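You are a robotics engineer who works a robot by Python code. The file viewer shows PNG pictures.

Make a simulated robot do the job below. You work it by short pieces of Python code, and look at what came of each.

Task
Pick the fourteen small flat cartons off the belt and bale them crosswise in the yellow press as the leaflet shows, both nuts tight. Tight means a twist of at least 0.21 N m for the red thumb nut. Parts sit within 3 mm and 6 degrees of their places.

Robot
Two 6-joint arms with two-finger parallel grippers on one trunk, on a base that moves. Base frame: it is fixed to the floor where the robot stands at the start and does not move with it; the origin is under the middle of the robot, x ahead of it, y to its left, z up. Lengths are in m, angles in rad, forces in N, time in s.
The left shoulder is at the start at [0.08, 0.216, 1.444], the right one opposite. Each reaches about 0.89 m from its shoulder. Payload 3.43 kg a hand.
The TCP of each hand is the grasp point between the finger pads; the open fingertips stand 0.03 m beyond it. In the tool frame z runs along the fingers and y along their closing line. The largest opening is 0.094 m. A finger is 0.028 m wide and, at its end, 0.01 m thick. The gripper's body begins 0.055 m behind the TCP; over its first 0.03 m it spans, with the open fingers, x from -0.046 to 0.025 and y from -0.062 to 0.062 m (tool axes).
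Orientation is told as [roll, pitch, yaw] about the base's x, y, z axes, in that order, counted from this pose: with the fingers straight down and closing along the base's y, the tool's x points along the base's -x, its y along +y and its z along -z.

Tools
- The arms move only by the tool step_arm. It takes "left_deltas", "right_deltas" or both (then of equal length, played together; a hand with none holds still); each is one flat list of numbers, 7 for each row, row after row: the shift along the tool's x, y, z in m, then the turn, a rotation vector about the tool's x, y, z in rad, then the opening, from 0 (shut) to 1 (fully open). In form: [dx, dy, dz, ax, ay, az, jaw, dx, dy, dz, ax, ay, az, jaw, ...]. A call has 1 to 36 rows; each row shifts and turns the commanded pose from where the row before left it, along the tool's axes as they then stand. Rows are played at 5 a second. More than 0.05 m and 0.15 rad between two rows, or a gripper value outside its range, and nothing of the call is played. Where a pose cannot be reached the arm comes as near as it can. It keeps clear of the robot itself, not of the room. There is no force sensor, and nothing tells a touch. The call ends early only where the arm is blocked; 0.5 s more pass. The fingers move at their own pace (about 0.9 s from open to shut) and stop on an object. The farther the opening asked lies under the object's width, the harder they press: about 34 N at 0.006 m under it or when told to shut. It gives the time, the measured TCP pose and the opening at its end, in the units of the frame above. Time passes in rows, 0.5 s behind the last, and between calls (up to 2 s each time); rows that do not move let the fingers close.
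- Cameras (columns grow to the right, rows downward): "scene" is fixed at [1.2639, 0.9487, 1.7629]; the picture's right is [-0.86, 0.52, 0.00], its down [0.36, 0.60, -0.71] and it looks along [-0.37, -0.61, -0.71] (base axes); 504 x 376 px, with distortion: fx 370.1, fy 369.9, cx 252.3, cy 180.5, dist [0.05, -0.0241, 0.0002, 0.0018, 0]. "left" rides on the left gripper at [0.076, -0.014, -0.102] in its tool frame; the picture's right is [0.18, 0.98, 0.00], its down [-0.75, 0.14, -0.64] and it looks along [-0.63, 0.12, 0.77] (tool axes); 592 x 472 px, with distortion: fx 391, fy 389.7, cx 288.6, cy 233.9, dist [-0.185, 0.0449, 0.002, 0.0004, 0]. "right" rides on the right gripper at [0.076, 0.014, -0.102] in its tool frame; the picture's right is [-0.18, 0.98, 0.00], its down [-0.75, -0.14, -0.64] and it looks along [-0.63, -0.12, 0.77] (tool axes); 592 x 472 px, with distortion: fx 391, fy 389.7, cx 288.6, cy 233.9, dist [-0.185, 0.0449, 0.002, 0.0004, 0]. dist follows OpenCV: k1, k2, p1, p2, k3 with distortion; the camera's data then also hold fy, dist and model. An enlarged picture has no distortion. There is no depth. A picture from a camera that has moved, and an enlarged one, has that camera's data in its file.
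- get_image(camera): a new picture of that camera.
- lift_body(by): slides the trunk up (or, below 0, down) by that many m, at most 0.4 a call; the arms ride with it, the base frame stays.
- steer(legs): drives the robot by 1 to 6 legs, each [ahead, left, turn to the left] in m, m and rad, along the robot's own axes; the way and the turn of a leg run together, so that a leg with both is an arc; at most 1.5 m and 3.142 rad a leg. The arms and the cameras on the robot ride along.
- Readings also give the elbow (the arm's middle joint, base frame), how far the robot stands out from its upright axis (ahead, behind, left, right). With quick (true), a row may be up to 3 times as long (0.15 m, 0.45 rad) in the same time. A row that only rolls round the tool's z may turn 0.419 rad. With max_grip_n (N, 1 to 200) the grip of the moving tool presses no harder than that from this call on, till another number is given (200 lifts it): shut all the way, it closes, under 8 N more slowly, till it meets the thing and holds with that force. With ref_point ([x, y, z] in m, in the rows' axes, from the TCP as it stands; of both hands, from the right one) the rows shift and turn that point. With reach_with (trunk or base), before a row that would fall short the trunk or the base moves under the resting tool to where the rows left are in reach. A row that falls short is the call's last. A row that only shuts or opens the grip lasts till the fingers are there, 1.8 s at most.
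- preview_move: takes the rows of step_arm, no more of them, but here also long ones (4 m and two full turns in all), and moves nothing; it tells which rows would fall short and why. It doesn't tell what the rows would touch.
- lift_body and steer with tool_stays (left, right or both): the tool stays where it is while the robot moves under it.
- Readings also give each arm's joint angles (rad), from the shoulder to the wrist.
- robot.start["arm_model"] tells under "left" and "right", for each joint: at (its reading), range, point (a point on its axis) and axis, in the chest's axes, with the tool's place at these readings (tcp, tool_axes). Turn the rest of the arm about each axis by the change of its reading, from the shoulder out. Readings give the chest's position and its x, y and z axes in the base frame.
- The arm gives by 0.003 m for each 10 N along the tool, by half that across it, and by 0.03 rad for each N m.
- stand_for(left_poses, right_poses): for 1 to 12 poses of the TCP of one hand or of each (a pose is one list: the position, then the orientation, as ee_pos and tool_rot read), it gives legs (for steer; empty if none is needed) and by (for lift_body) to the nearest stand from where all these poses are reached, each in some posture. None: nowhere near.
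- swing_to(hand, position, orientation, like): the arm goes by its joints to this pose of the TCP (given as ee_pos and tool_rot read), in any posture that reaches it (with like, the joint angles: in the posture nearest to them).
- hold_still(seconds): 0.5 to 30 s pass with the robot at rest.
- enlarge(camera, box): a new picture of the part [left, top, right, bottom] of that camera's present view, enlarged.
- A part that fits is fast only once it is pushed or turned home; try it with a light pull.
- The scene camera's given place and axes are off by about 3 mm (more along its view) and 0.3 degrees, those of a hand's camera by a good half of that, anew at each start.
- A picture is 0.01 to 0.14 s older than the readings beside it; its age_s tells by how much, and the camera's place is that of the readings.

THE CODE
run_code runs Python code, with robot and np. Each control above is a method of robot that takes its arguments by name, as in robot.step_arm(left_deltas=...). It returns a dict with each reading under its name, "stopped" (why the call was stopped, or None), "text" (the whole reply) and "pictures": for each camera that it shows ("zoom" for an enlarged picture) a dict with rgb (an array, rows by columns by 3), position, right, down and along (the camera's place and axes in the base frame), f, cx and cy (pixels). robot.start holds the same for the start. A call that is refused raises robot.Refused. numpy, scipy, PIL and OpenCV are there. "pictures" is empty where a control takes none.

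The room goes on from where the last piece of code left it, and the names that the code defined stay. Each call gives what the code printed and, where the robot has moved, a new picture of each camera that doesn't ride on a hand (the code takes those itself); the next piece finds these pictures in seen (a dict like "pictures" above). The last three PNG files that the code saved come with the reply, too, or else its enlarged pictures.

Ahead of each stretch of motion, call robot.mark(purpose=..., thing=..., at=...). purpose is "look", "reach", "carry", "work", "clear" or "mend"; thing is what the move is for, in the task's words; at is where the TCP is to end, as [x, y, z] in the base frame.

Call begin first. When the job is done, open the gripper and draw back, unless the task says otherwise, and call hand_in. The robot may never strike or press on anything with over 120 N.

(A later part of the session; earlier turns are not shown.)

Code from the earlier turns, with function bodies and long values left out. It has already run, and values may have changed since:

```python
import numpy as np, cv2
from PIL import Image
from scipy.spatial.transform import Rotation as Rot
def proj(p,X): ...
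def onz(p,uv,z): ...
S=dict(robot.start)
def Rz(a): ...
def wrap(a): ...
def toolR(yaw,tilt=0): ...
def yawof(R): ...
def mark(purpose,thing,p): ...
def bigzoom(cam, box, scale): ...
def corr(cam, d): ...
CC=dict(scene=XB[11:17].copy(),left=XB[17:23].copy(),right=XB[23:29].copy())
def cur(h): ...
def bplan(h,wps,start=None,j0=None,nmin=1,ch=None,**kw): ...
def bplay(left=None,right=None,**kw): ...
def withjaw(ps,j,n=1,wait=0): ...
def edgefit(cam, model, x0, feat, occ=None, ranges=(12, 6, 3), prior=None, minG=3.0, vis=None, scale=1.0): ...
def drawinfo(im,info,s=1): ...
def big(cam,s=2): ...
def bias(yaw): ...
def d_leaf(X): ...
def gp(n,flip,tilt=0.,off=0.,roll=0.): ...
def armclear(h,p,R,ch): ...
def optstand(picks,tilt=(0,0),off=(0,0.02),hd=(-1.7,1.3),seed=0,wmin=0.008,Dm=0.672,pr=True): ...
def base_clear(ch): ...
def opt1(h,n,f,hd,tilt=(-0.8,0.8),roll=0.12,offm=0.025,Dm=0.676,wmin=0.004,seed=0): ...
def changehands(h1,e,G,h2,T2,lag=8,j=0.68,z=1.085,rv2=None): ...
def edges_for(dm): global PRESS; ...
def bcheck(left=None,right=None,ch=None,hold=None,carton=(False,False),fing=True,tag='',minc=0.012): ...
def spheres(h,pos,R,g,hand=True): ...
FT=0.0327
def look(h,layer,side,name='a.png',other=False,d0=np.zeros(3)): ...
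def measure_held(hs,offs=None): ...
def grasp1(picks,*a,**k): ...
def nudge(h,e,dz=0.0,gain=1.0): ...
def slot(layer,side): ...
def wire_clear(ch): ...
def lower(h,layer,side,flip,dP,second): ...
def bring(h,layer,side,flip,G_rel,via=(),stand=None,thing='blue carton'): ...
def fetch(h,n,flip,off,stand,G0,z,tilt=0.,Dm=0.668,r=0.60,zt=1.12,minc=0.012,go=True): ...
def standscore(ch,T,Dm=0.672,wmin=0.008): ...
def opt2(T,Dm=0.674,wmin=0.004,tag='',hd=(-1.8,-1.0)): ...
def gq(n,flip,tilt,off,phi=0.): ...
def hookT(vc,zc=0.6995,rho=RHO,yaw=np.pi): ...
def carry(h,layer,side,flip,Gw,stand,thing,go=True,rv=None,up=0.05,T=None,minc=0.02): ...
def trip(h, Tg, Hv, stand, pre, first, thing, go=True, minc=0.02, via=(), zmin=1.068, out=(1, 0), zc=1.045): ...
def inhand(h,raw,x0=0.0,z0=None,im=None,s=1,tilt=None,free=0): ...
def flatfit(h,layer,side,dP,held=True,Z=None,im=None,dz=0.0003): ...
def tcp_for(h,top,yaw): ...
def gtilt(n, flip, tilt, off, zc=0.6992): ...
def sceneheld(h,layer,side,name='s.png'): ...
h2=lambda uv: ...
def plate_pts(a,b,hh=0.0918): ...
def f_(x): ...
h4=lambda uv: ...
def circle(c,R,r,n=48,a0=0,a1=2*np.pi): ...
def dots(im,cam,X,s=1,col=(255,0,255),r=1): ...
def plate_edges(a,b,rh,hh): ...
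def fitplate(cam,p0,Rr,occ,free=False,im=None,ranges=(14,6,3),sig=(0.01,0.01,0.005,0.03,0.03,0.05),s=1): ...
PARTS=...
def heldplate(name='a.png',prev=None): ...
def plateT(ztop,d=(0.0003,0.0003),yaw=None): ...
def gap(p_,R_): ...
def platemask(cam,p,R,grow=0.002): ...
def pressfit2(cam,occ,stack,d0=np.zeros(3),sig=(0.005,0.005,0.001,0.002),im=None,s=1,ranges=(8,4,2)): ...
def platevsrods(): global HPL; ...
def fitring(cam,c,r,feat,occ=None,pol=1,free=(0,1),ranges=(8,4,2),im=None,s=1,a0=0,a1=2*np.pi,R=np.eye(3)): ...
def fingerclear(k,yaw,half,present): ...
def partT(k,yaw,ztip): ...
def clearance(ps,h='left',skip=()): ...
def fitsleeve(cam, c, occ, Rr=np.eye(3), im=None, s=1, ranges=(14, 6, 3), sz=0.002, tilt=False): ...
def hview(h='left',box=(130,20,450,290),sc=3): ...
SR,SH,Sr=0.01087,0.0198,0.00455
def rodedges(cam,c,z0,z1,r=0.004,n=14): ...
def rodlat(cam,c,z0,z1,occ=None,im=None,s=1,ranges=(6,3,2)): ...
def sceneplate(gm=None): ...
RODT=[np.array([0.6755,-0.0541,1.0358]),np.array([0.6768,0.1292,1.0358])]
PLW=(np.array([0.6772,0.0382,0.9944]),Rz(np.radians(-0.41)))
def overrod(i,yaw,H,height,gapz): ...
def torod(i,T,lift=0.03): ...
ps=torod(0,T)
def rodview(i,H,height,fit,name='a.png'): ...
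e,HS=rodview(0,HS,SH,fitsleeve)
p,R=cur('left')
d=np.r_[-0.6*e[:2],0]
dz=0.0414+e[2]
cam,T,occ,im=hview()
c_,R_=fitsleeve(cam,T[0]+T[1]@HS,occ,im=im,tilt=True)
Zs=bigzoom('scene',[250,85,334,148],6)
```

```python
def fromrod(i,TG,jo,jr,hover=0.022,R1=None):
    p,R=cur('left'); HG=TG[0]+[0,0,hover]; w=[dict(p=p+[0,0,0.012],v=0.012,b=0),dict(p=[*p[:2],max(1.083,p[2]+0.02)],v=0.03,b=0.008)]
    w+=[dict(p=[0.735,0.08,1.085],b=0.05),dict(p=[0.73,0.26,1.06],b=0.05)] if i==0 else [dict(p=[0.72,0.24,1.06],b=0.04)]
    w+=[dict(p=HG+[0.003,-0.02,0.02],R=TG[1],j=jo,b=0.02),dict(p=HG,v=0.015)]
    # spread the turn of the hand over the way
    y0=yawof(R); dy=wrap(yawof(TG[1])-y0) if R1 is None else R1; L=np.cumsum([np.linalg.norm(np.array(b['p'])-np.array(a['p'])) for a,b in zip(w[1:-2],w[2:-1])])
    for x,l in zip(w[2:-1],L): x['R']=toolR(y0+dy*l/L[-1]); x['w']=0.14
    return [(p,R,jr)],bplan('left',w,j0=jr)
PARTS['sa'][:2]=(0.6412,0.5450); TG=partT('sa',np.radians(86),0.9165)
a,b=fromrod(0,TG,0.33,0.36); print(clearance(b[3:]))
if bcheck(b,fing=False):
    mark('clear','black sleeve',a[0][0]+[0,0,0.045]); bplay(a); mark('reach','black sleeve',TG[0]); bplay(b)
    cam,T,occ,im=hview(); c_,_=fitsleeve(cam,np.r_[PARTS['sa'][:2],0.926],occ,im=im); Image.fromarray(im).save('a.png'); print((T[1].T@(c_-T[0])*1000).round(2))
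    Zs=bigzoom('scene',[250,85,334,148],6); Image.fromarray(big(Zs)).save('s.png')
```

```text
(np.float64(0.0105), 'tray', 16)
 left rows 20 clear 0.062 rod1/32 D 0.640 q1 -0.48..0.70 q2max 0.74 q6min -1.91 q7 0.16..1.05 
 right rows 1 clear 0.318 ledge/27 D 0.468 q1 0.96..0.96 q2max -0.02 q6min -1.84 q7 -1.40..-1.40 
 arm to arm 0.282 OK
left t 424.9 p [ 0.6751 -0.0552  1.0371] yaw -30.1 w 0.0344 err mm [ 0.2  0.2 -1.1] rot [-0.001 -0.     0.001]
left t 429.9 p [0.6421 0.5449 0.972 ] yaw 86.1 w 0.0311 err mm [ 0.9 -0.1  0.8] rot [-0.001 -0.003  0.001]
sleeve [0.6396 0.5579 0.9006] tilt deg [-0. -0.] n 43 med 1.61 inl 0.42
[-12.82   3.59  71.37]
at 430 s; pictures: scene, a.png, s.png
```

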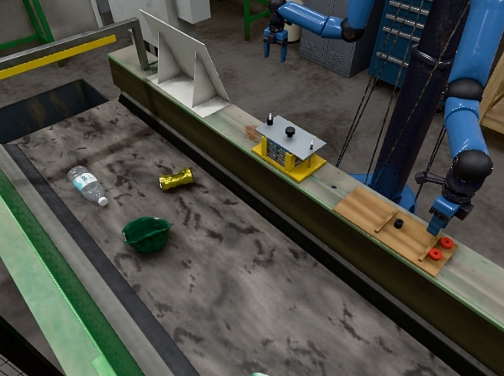

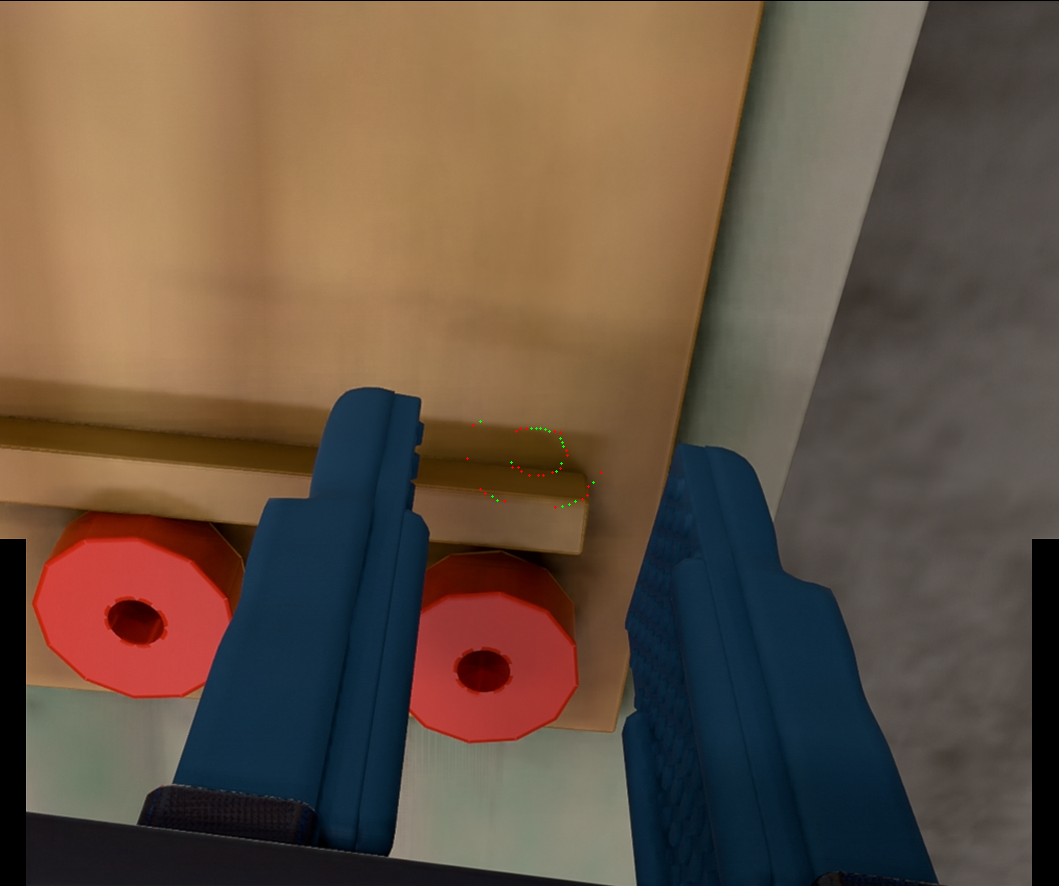

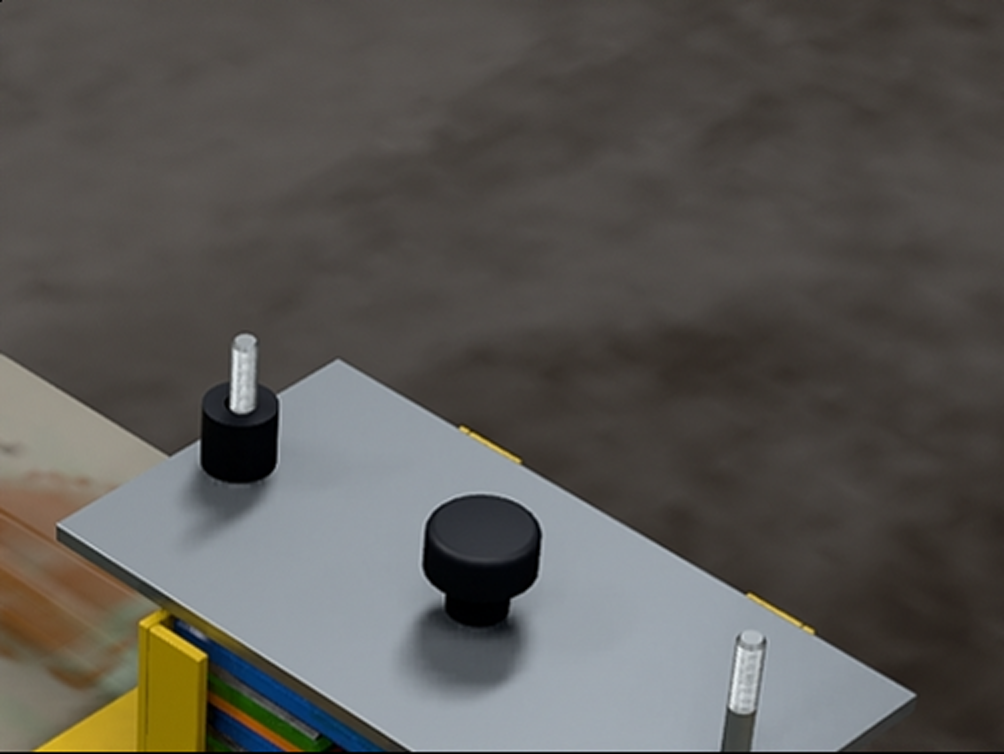

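```python
ZT3=bigzoom('scene',[365,190,462,275],6); Image.fromarray(big(ZT3)).save('s.png'); c3=corr(ZT3,CC['scene'])
print(np.array([p_ for p_,R_,j_ in b]).round(3).T); print(S['text'][:600])
```

```text
[[ 0.675  0.675  0.681  0.698  0.715  0.728  0.734  0.733  0.732  0.729  0.723  0.711  0.699  0.686  0.674  0.661  0.65   0.645  0.642  0.641]
 [-0.055 -0.055 -0.041 -0.003  0.035  0.074  0.115  0.156  0.197  0.239  0.279  0.318  0.356  0.395  0.434  0.472  0.507  0.526  0.537  0.545]
 [ 1.048  1.066  1.083  1.084  1.084  1.084  1.08   1.074  1.069  1.063  1.055  1.045  1.035  1.025  1.015  1.005  0.996  0.988  0.979  0.971]]
time_s: 0.0
left_ee_pos: [0.4343, 0.4553, 0.9978]
left_tool_rot: [0.003, -0.002, 0.0]
left_gripper_width: 0.094
left_joint angles: [0.595, 0.248, 0.0, 1.765, 0.0, -2.011, -0.595]
left_elbow: [0.1834, 0.2843, 1.1017]
right_ee_pos: [0.5604, 0.0122, 0.9994]
right_tool_rot: [-0.001, 0.0, -0.001]
right_gripper_width: 0.094
right_joint angles: [-0.443, 0.536, 0.0, 1.321, 0.0, -1.857, 0.443]
right_elbow: [0.276, -0.1232, 1.1513]
trunk travel left (down, up): [-0.775, 0.065]
robot x, y, heading: [-0.0008, -0.0011, 0.003]
stands out: [0.612, 0.332, 0.518, 0.309]
chest position: [0.0003, -0.0004, 1.4441
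at 430 s; pictures: s.png
```

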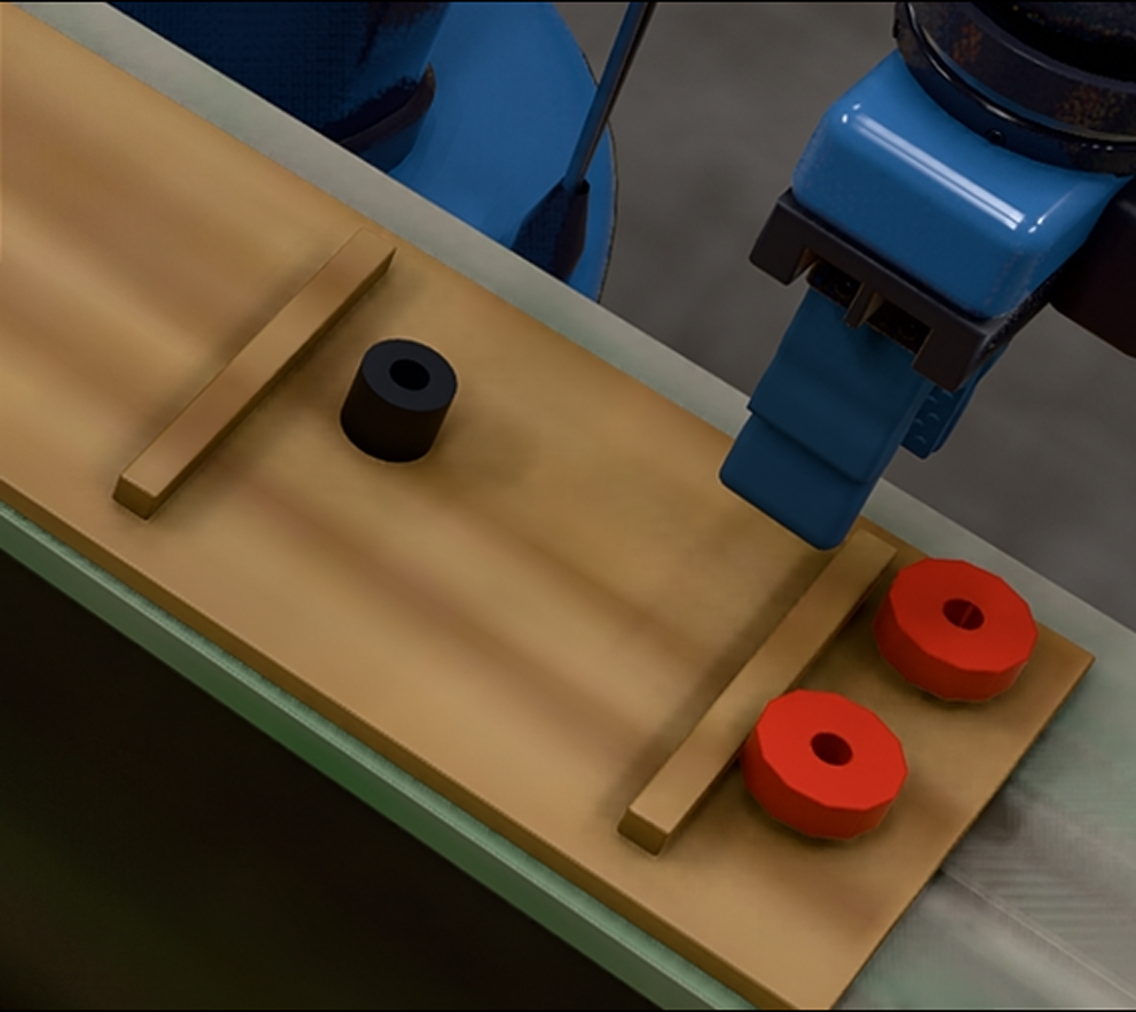

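```python
c_=onz(c3,h2((410,374)),0.9268); print(c_, onz(c3,h2([(152,493),(395,248)]),0.915).round(4))
PARTS['sa']=c_+[-0.0006,0,0]; TG=partT('sa',np.radians(86),0.9135); HG=TG[0]+[0,0,0.024]
ps=bplan('left',[dict(p=HG,R=TG[1],j=0.38,v=0.035)])
if bcheck(ps,fing=False):
    mark('mend','black sleeve',TG[0]); bplay(ps)
    cam,T,occ,im=hview(); c_,_=fitsleeve(cam,np.r_[PARTS['sa'][:2],0.926],occ,im=im); Image.fromarray(im).save('a.png'); print((T[1].T@(c_-T[0])*1000).round(2))
```

```text
[0.6777 0.4613 0.9268] [[0.7426 0.4354 0.915 ]
 [0.6342 0.4349 0.915 ]]
 left rows 5 clear 0.095 tray/34 D 0.579 q1 0.51..0.68 q2max 0.35 q6min -1.70 q7 1.03..1.20 
 right rows 1 clear 0.317 ledge/27 D 0.468 q1 0.96..0.96 q2max -0.02 q6min -1.84 q7 -1.40..-1.40 
 arm to arm 0.291 OK
left t 431.9 p [0.6765 0.4605 0.9691] yaw 85.6 w 0.0358 err mm [-0.6 -0.8 -1.1] rot [-0.001  0.009 -0.007]
sleeve [0.6763 0.4624 0.926 ] tilt deg [ 0. -0.] n 113 med 0.22 inl 0.96
[-1.9  -0.04 43.04]
at 432 s; pictures: scene, a.png
```

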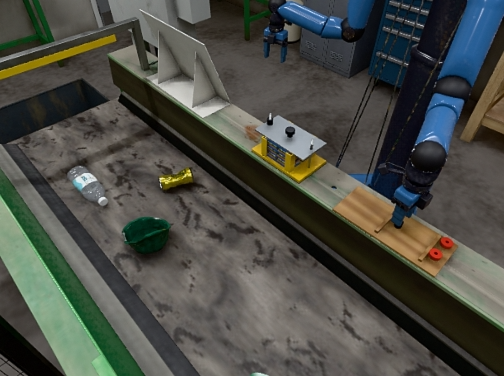

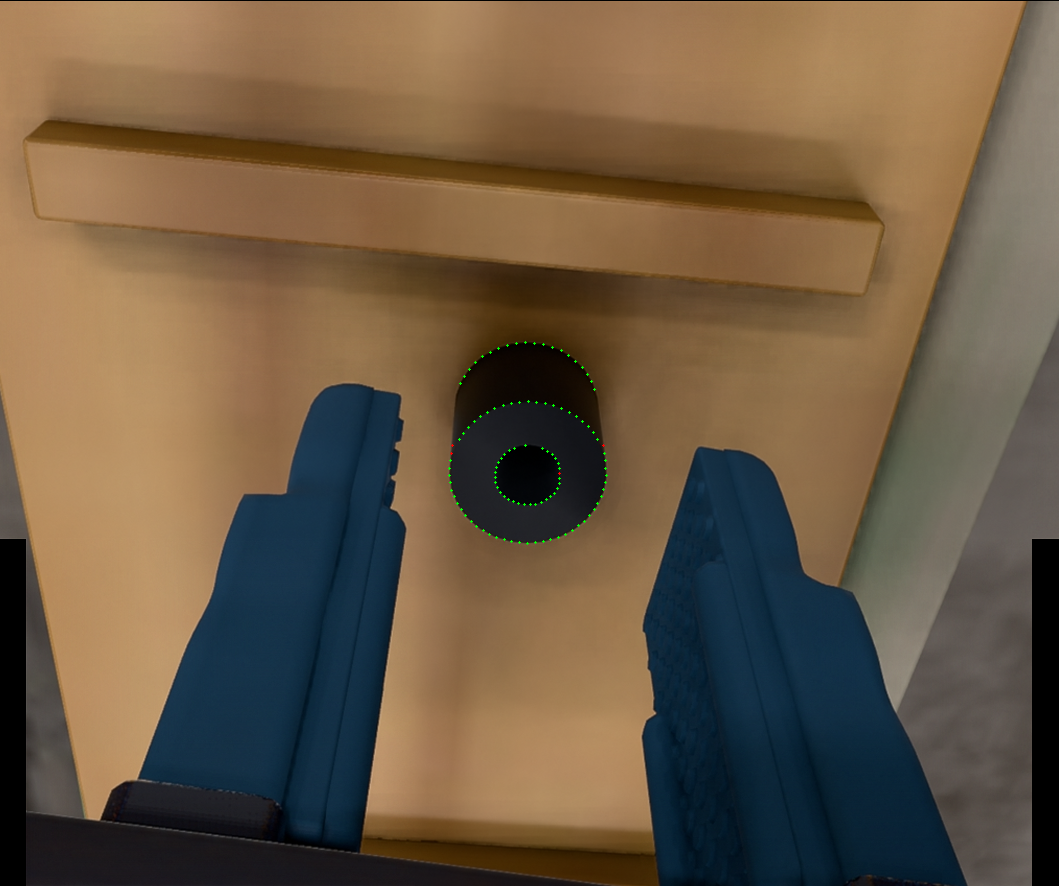

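```python
PARTS['sa'][:2]=(0.6765,0.4617); TG=partT('sa',np.radians(86),0.9150)
mark('reach','black sleeve',TG[0])
ps=bplan('left',[dict(p=TG[0]+[0,0,0.010],R=TG[1],j=0.32,v=0.010,b=0.004),dict(p=TG[0],v=0.008)]); bplay(withjaw(ps,0,wait=1),max_grip_n=14)
cam,T,occ,im=hview(); c_,R_=fitsleeve(cam,np.r_[PARTS['sa'][:2],0.926],occ,im=im,tilt=True); Image.fromarray(im).save('b.png'); HS=T[1].T@(c_-T[0]); print((HS*1000).round(2))
if 0.020<S['left_gripper_width']<0.022:
    T=overrod(1,np.radians(86),HS,SH,0.0035); p,R=cur('left'); z=T[0][2]+0.011
    ps=bplan('left',[dict(p=p+[0,0,0.03],v=0.016,b=0.015),dict(p=[0.72,0.30,1.05],b=0.06),dict(p=[0.705,0.19,z],R=T[1],b=0.04),dict(p=[*T[0][:2],z],v=0.035,b=0.006),dict(p=T[0],v=0.006)])
    print(np.array([p_ for p_,R_,j_ in ps]).round(3).T)
    if bcheck(ps,fing=False):
        mark('carry','black sleeve',T[0]-[0,0,0.045]); bplay(ps); e,HS=rodview(1,HS,SH,fitsleeve)
```

```text
left t 434.2 p [0.6763 0.4623 0.9489] yaw 86.2 w 0.02 err mm [-0.2  0.6  1.2] rot [ 0.005 -0.007  0.003]
sleeve [0.6763 0.463  0.9266] tilt deg [ 0.2 -0.1] n 83 med 0.19 inl 0.95
[-0.57  0.21 22.38]
at 434 s; pictures: scene, b.png
```

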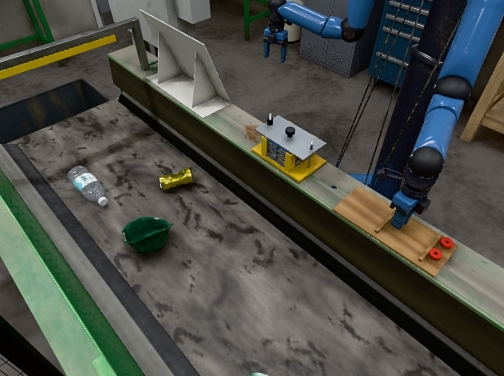

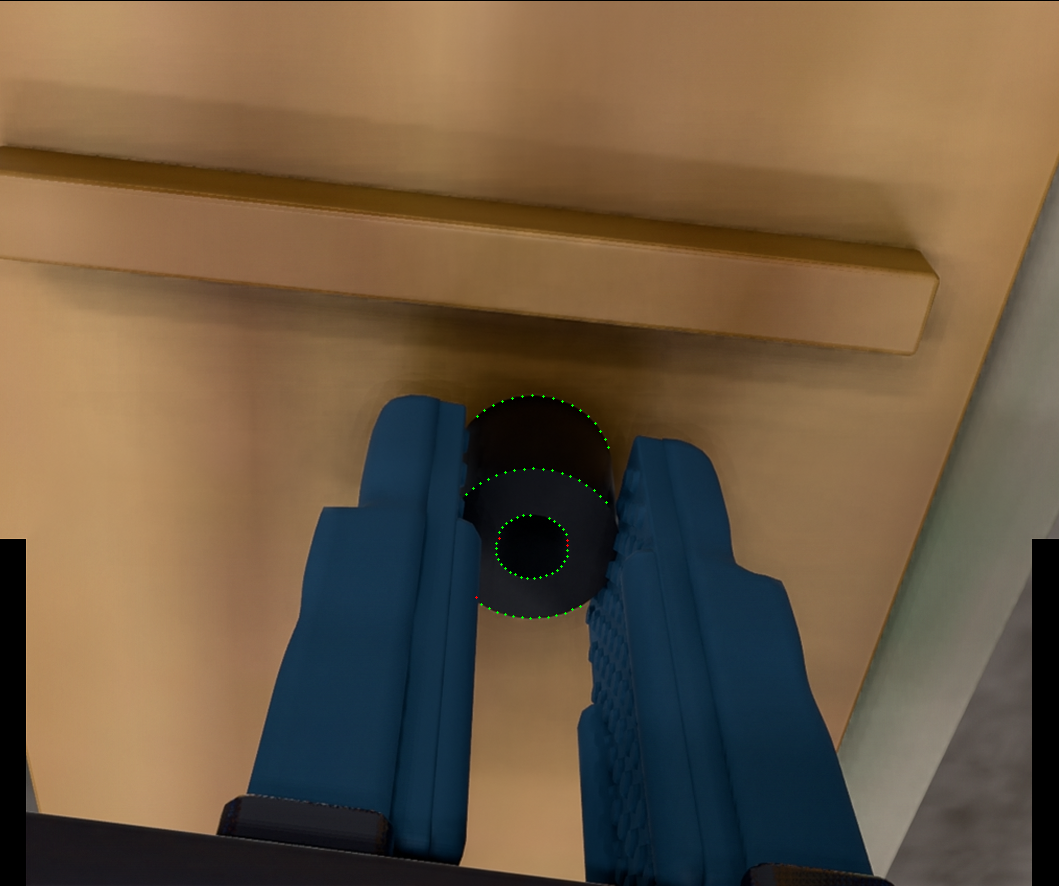

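```python
T=overrod(1,np.radians(86),HS,SH,0.0035); p,R=cur('left'); z=T[0][2]+0.011
ps=bplan('left',[dict(p=p+[0,0,0.03],v=0.016,b=0.015),dict(p=[0.72,0.30,1.05],b=0.06),dict(p=[0.705,0.19,z],R=T[1],b=0.04),dict(p=[*T[0][:2],z],v=0.035,b=0.006),dict(p=T[0],v=0.006)])
print(np.array([p_ for p_,R_,j_ in ps]).round(3).T)
if bcheck(ps,fing=False):
    mark('carry','black sleeve',T[0]-[0,0,0.045]); bplay(ps); e,HS=rodview(1,HS,SH,fitsleeve)
```

```text
[[0.676 0.677 0.682 0.691 0.701 0.71  0.715 0.714 0.712 0.709 0.698 0.689 0.684 0.68  0.675]
 [0.462 0.46  0.441 0.406 0.37  0.333 0.295 0.257 0.218 0.181 0.148 0.129 0.127 0.128 0.13 ]
 [0.96  0.975 0.988 1.003 1.019 1.036 1.051 1.067 1.08  1.085 1.085 1.085 1.081 1.079 1.081]]
 left rows 15 clear 0.092 tray/27 D 0.583 q1 -0.18..0.51 q2max 0.49 q6min -2.00 q7 1.20..1.89 
 right rows 1 clear 0.317 ledge/27 D 0.468 q1 0.96..0.96 q2max -0.02 q6min -1.84 q7 -1.40..-1.40 
 arm to arm 0.291 OK
left t 437.6 p [0.6751 0.131  1.0822] yaw 86.2 w 0.02 err mm [-0.4  0.8  0.7] rot [-0.001  0.003  0.003]
sleeve [0.6749 0.1319 1.0592] tilt deg [-0.1  0.3] n 70 med 0.14 inl 0.97
plate [0.6752 0.0395 0.994 ] deg [-0.   -0.01 -0.39]  n 36 med 0.19 inl 0.97
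rod by plate [0.6748 0.1305 1.0354] lateral fix mm 0.19 n 28 | in hand mm [-0.86  0.27 22.94] | bore - tip mm [-0.21  1.27  4.03]
at 438 s; pictures: scene, a.png, s.png
```

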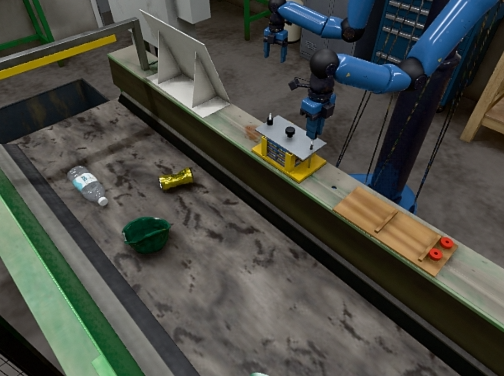

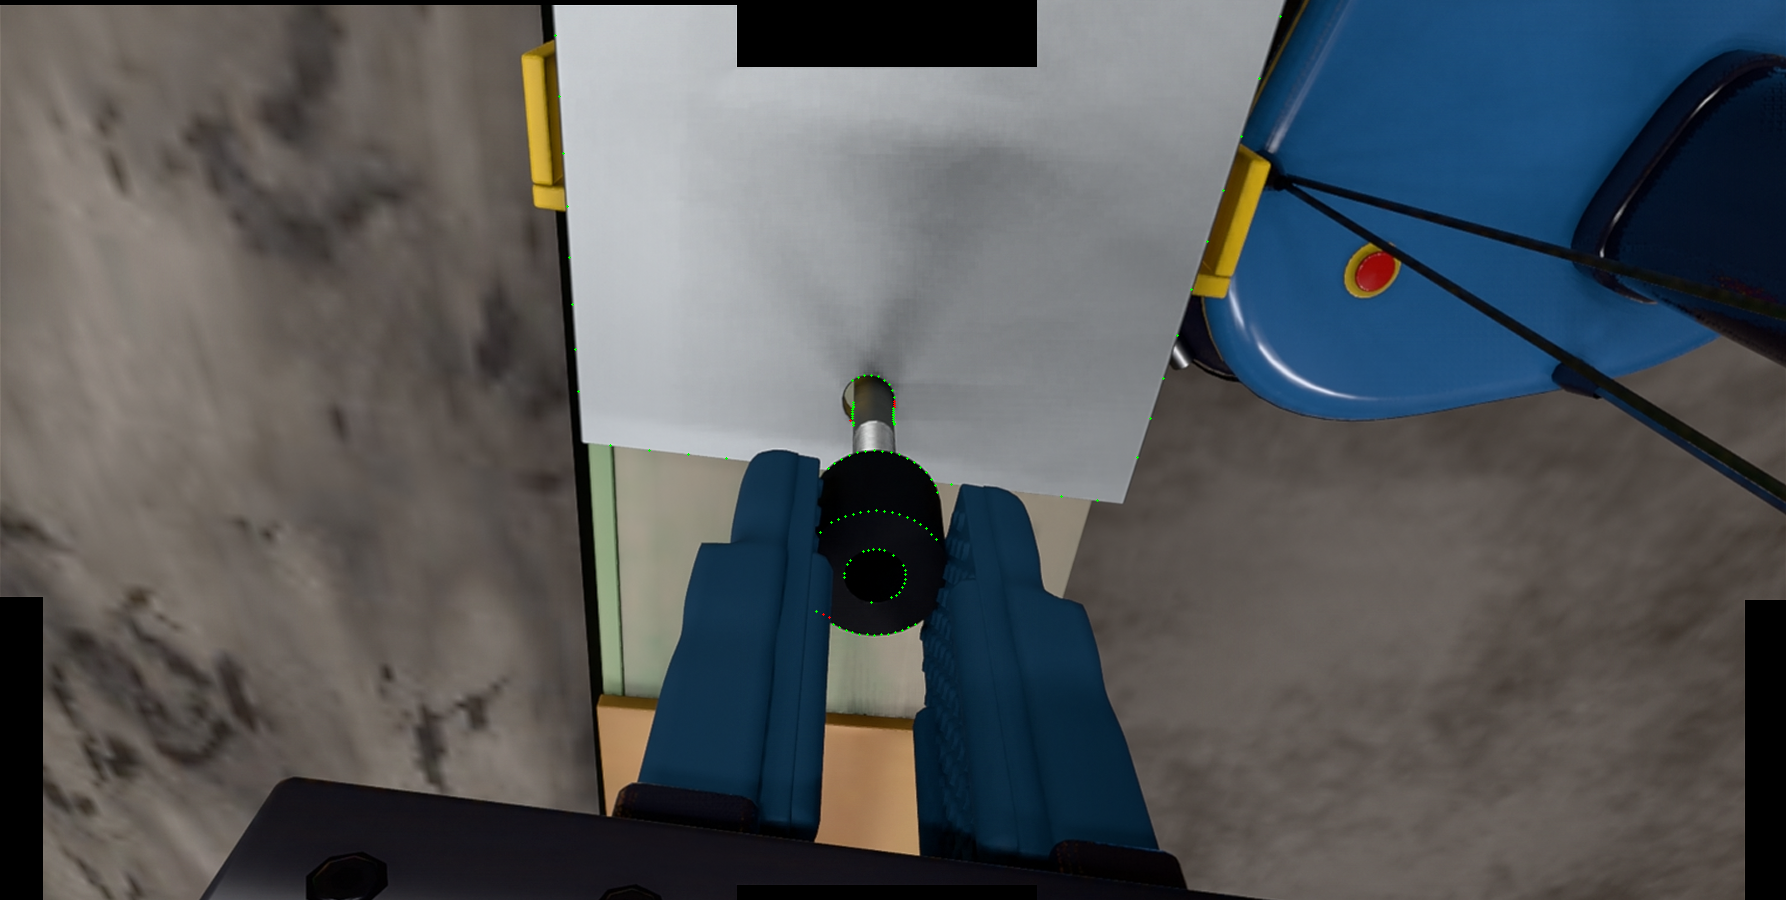

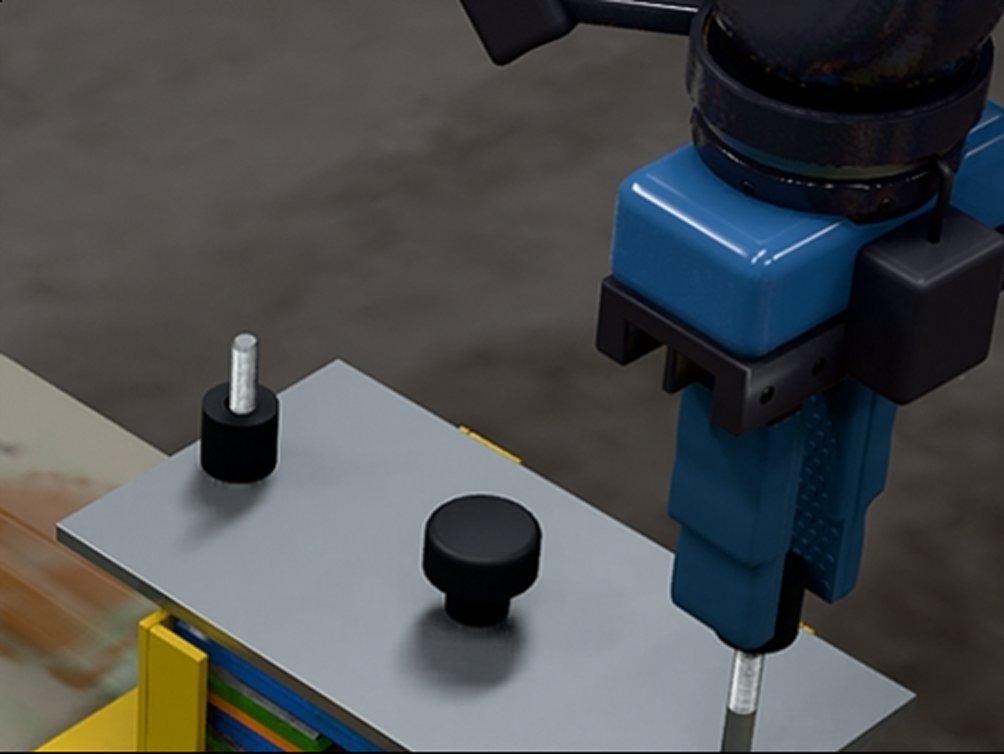

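```python
p,R=cur('left'); d=np.r_[-1.0*e[:2],0]; H0=HS.copy()
bplay([(p+d+[0,0,-z],R,0.0) for z in(0.0008,0.0022,0.004,0.006,0.008,0.010)]); e,HS=rodview(1,HS,SH,fitsleeve)
if np.linalg.norm(HS-H0)<0.0008 and e[2]<-0.004:
    p,R=cur('left'); d=np.r_[-0.6*e[:2],0]; dz=0.0414+e[2]
    bplay(bplan('left',[dict(p=p+d+[0,0,-(dz-0.005)],v=0.010,b=0),dict(p=p+d+[0,0,-dz],v=0.003)]))
    cam,T,occ,im=hview(); c_,R_=fitsleeve(cam,T[0]+T[1]@HS,occ,im=im,tilt=True); print((T[1].T@(c_-T[0])*1000).round(2)); Image.fromarray(im).save('a.png')
    Zs=bigzoom('scene',[250,95,334,158],6); Image.fromarray(big(Zs)).save('s.png')
```

```text
left t 439.0 p [0.6763 0.1295 1.0717] yaw 86.1 w 0.02 err mm [ 1.  -0.3 -0.5] rot [ 0.001  0.003 -0.002]
sleeve [0.676  0.1303 1.0489] tilt deg [-0.1  0.6] n 80 med 0.23 inl 0.95
plate [0.6752 0.0392 0.9935] deg [ 0.   -0.   -0.45]  n 38 med 0.23 inl 0.97
rod by plate [0.6749 0.1302 1.0349] lateral fix mm 0.18 n 16 | in hand mm [-0.78  0.22 22.79] | bore - tip mm [ 0.76 -0.   -5.8 ]
left t 440.5 p [0.6759 0.1295 1.037 ] yaw 86.1 w 0.02 err mm [0.1 0.  0.9] rot [-0.    -0.001  0.001]
sleeve [0.6756 0.1302 1.0144] tilt deg [-0.2  0.5] n 76 med 0.34 inl 0.70
[-0.67  0.23 22.62]
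at 441 s; pictures: scene, a.png, s.png
```

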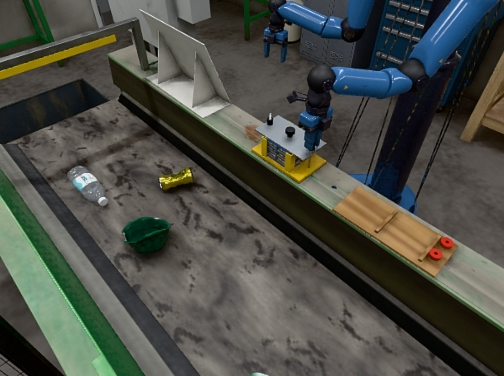

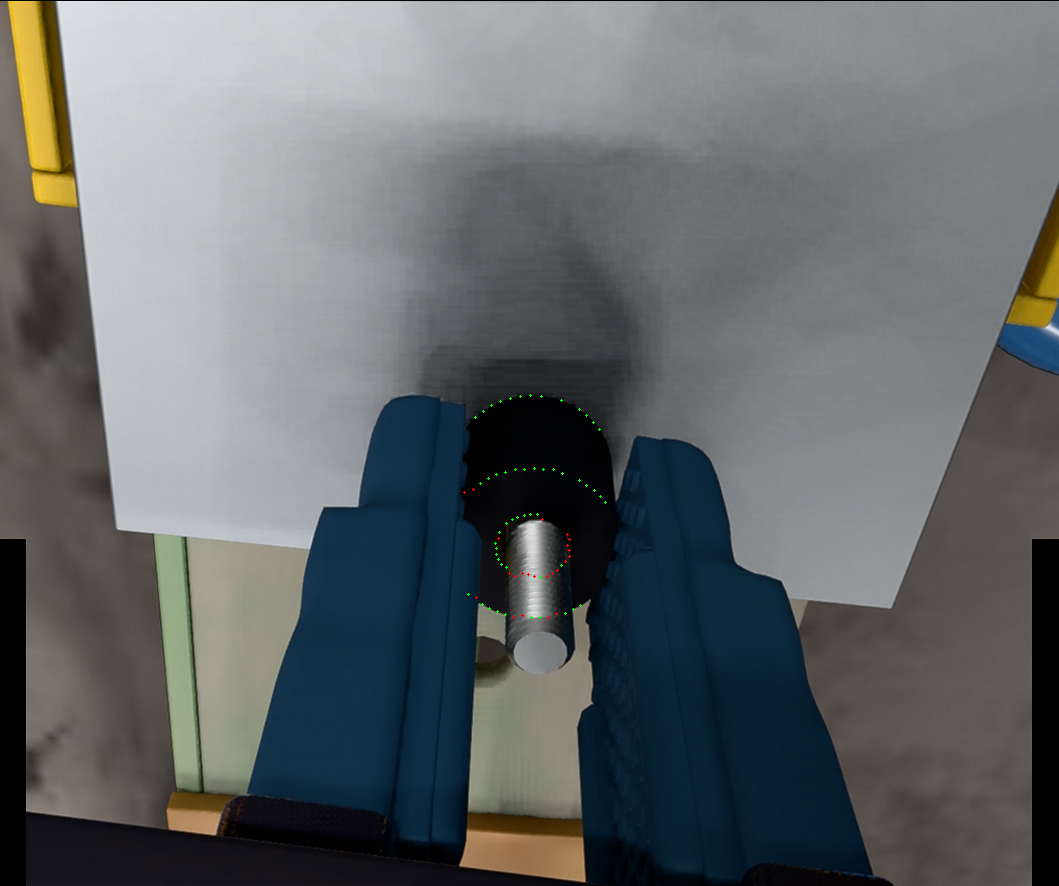

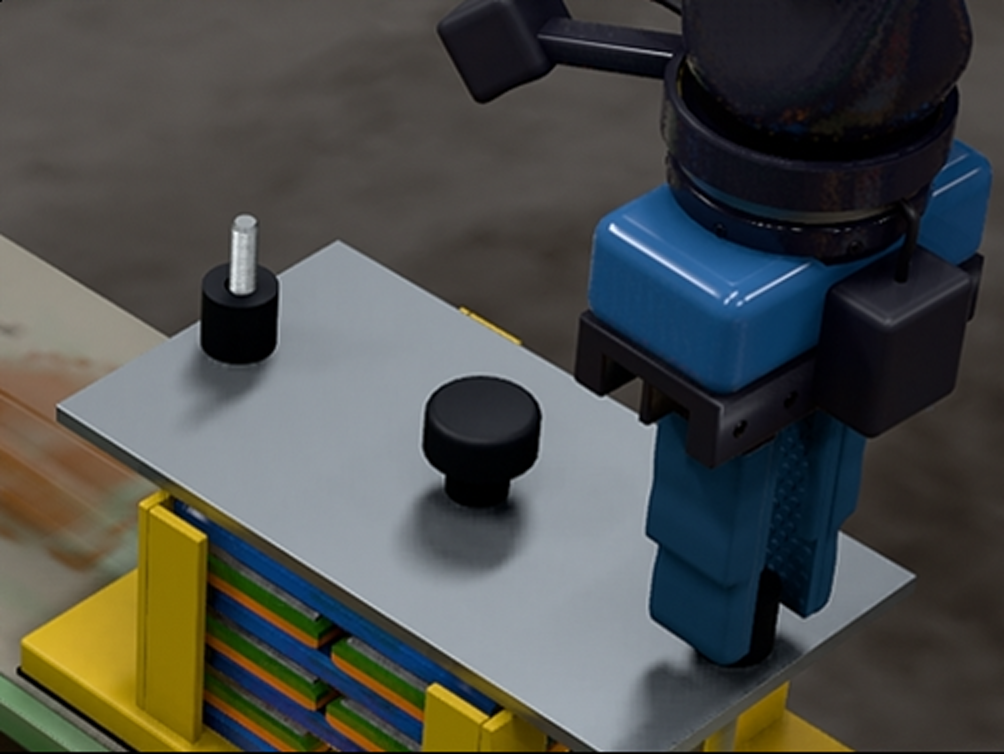

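```python
NR,NB,NH,Nr=0.016,0.012,0.0175,0.0043
def nutpts(R_,view,bore=True,lower=True):
    X=[];Tn=[]
    for k in range(12):
        a=k*np.pi/6; n=np.array([np.cos(a),np.sin(a),0]); t=np.array([-n[1],n[0],0])
        for s_ in np.linspace(-0.8,0.8,6):
            q=n*R_*np.cos(np.pi/12)+t*s_*R_*np.sin(np.pi/12); X.append(q); Tn.append(t)
            if lower and n@view>0.35: X.append(q-[0,0,NB]); Tn.append(t)
    if bore: c=circle(np.zeros(3),np.eye(3),Nr,24); X+=list(c[0]); Tn+=list(c[1])
    return np.array(X),np.array(Tn)
NPHI=[0.]
def fitnut(cam,c,occ,im=None,s=1,ranges=(12,5,2),sz=0.002,tilt=False,bore=False,phis=np.radians(np.arange(-15,15,5)),freeR=False,pr=True):
    F=cam['rgb'].astype(np.float32); st=0.1 if tilt else 1e-4; best=None
    for ph in phis:
        v=Rz(-ph)@(cam['position']-c); v[2]=0; v/=np.linalg.norm(v); X,Tn=nutpts(NR,v,bore)
        def model(x): R=Rot.from_rotvec([x[3],x[4],0]).as_matrix()@Rz(ph+x[5]); return c+x[:3]+(X*[1+x[6],1+x[6],1+x[7]])@R.T,Tn@R.T,None
        sf_=0.2 if freeR else 1e-5
        x,info=edgefit(cam,model,np.zeros(8),F,occ,ranges,prior=lambda y:y/np.array([0.01,0.01,sz,st,st,1,sf_,sf_]),scale=1,minG=2.0); sc=np.mean(np.minimum(abs(info['res']),1.5))
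        if best is None or sc<best[0]: best=(sc,x,info,ph)
    sc,x,info,ph=best; NPHI[0]=(ph+x[5]+np.pi/12)%(np.pi/6)-np.pi/12
    if im is not None: drawinfo(im,info,s)
    if pr: print('nut',(c+x[:3]).round(4),'flat at %.1f deg'%np.degrees(NPHI[0]),'tilt deg',np.degrees(x[3:5]).round(1),(NR*(1+x[6]),NB*(1+x[7])) if freeR else '','n',info['n'],'med %.2f inl %.2f'%(info['med'],info['inl']))
    return c+x[:3],Rot.from_rotvec([x[3],x[4],0]).as_matrix()
ZT2=bigzoom('scene',[400,212,462,268],6); c2=corr(ZT2,CC['scene']); im=big(ZT2,3); PH={}
for k in('na','nb'): fitnut(c2,PARTS[k],None,im=im,s=3,sz=1e-5,ranges=(4,2),freeR=True); PH[k]=NPHI[0]
Image.fromarray(im).save('s.png'); print(S["left joints allow a turn about the tool's z of"],S['left_joint angles'],S["right joints allow a turn about the tool's z of"],S['right_joint angles'])
r=robot.hold_still.__doc__; print([ (j['range']) for j in robot.start['arm_model']['left']['joints']] if 'joints' in robot.start['arm_model']['left'] else robot.start['arm_model']['left'].keys())
```

```text
nut [0.6466 0.5846 0.9241] flat at 11.1 deg tilt deg [0. 0.] (np.float64(0.01597306950315696), np.float64(0.011818295792236477)) n 102 med 0.11 inl 1.00
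nut [0.7022 0.5815 0.9239] flat at 8.3 deg tilt deg [0. 0.] (np.float64(0.015968371825293225), np.float64(0.011755635375585273)) n 102 med 0.16 inl 1.00
[4.887, -1.047] [-0.182, 0.419, 0.0, 1.45, 0.003, -1.874, 1.897] [4.363, -1.571] [0.963, -0.012, 0.0, 1.85, 0.002, -1.836, -1.401]
dict_keys(['at', 'range', 'point', 'axis', 'slides', 'tcp', 'tool_axes'])
at 441 s; pictures: s.png
```

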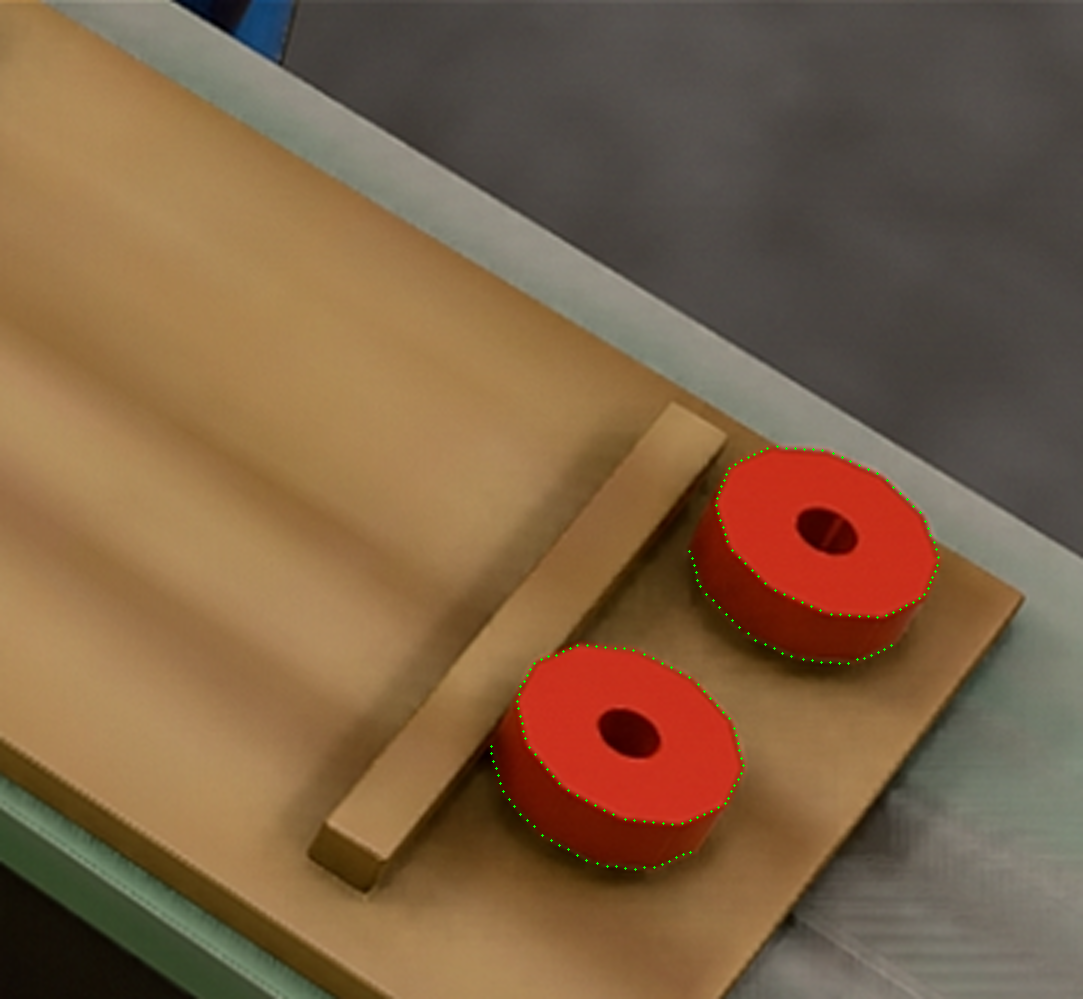

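```python
NR,NB,NH=0.016,0.0119,0.018
yn=np.pi/2+PH['na']; PARTS['na']=np.array([0.6455,0.5845,0.924]); TG=partT('na',yn,0.9135)
p,R=cur('left'); HG=TG[0]+[0,0,0.024]; a=[(p,R,0.38)]
b=bplan('left',[dict(p=p+[0,0,0.012],v=0.012,b=0),dict(p=[*p[:2],1.077],v=0.03,b=0.004),dict(p=[0.705,0.18,1.076],b=0.03),dict(p=[0.70,0.32,1.04],b=0.05),dict(p=HG+[0.003,-0.025,0.02],R=TG[1],j=0.45,b=0.02),dict(p=HG,v=0.015)],j0=0.38)
print(np.array([p_ for p_,R_,j_ in b]).round(3).T, clearance(b[3:]))
if bcheck(b,fing=False):
    mark('clear','black sleeve',p+[0,0,0.04]); bplay(a); mark('reach','red thumb nut',TG[0]); bplay(b)
    cam,T,occ,im=hview(); c_,_=fitnut(cam,PARTS['na'],occ,im=im); Image.fromarray(im).save('a.png'); print((T[1].T@(c_-T[0])*1000).round(2))
    Zs=bigzoom('scene',[250,95,334,158],6); Image.fromarray(big(Zs)).save('s.png')
```

```text
[[0.676 0.676 0.688 0.703 0.703 0.702 0.699 0.693 0.685 0.676 0.667 0.659 0.651 0.648 0.647 0.646]
 [0.129 0.129 0.15  0.189 0.23  0.27  0.311 0.351 0.391 0.431 0.472 0.512 0.547 0.564 0.576 0.584]
 [1.047 1.065 1.077 1.073 1.063 1.053 1.043 1.034 1.025 1.017 1.008 1.    0.993 0.985 0.977 0.97 ]] (np.float64(0.0095), 'tray', 12)
 left rows 16 clear 0.061 rod2/32 D 0.598 q1 -0.18..0.77 q2max 0.46 q6min -1.98 q7 1.21..1.90 
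 right rows 1 clear 0.318 ledge/27 D 0.468 q1 0.96..0.96 q2max -0.02 q6min -1.84 q7 -1.40..-1.40 
 arm to arm 0.291 OK
left t 441.3 p [0.6763 0.1293 1.0367] yaw 86.1 w 0.036 err mm [ 0.4 -0.2 -0.3] rot [ 0.    -0.     0.001]
left t 445.1 p [0.6471 0.5857 0.9685] yaw 101.0 w 0.0419 err mm [ 1.6  1.2 -1.7] rot [-0.004  0.002 -0.002]
nut [0.6444 0.5864 0.9225] flat at 11.2 deg tilt deg [0. 0.]  n 96 med 0.21 inl 1.00
[-1.34  2.38 46.06]
at 445 s; pictures: scene, a.png, s.png
```

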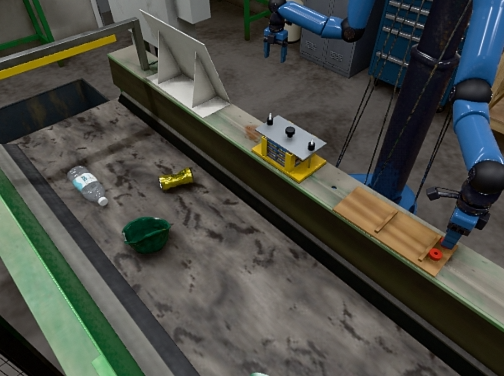

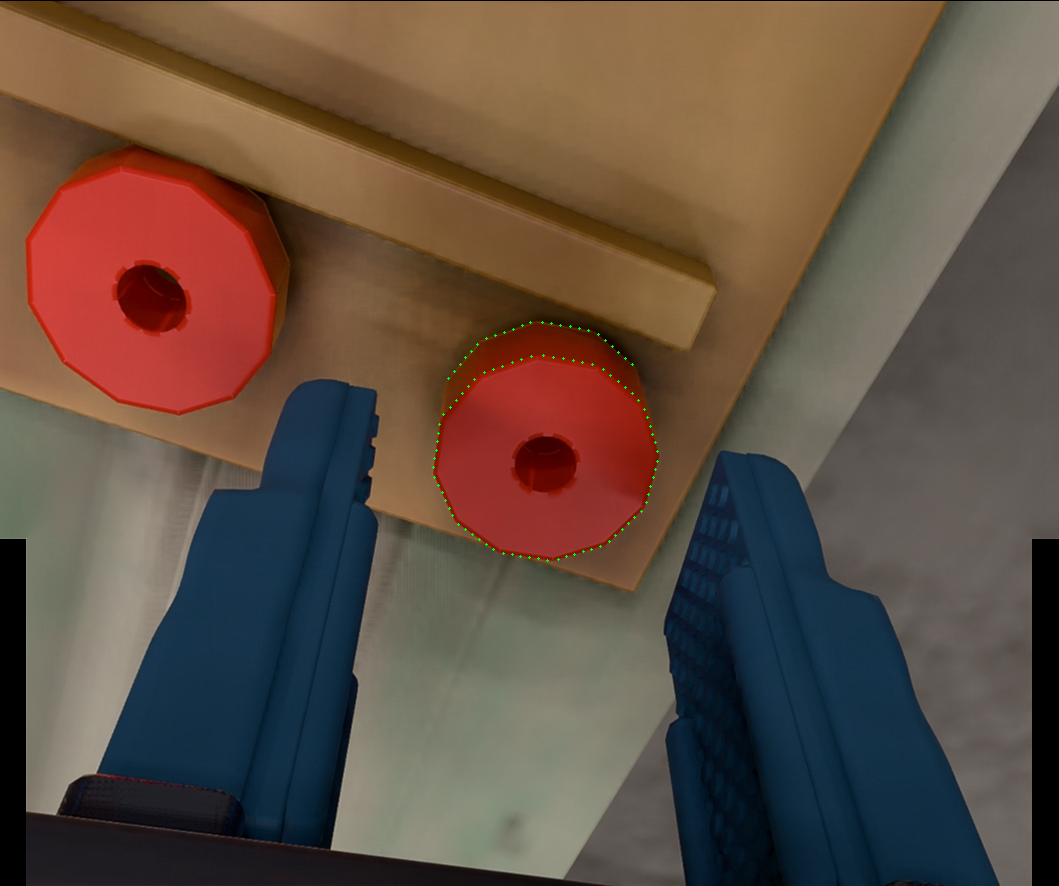

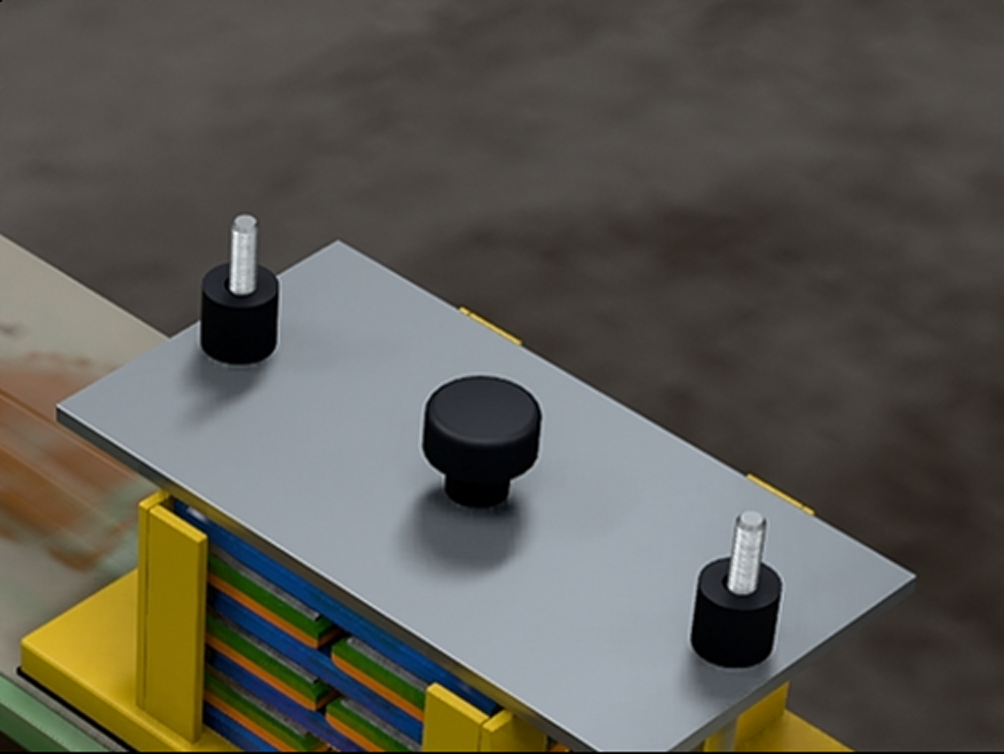

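```python
NR,NB=0.01588,0.0118; AX={'left':np.array([-0.0013,0.00025])}
c_,_=fitnut(cam,PARTS['na'],occ); R=toolR(np.pi/2+NPHI[0]); tgt=np.r_[(c_-R@np.r_[AX['left'],0])[:2],0.9138+FT]; print(tgt)
ps=bplan('left',[dict(p=tgt+[0,0,0.012],R=R,j=0.41,v=0.008,b=0.004),dict(p=tgt,v=0.007)]); bplay(withjaw(ps,0,wait=1),max_grip_n=18)
cam,T,occ,im=hview(); c_,R_=fitnut(cam,c_,occ,im=im,tilt=True); Image.fromarray(im).save('a.png'); HN=T[1].T@(c_-T[0]); print((HN*1000).round(2))
```

```text
nut [0.6447 0.5859 0.9236] flat at 11.2 deg tilt deg [0. 0.]  n 96 med 0.21 inl 1.00
[0.6452 0.5847 0.9465]
left t 447.0 p [0.644 0.584 0.946] yaw 101.0 w 0.0301 err mm [-1.1 -0.7 -0.5] rot [ 0.003 -0.003 -0.003]
nut [0.6437 0.5856 0.9231] flat at 10.8 deg tilt deg [0.8 0.2]  n 79 med 0.07 inl 0.95
[-1.54  0.15 22.96]
at 447 s; pictures: scene, a.png
```

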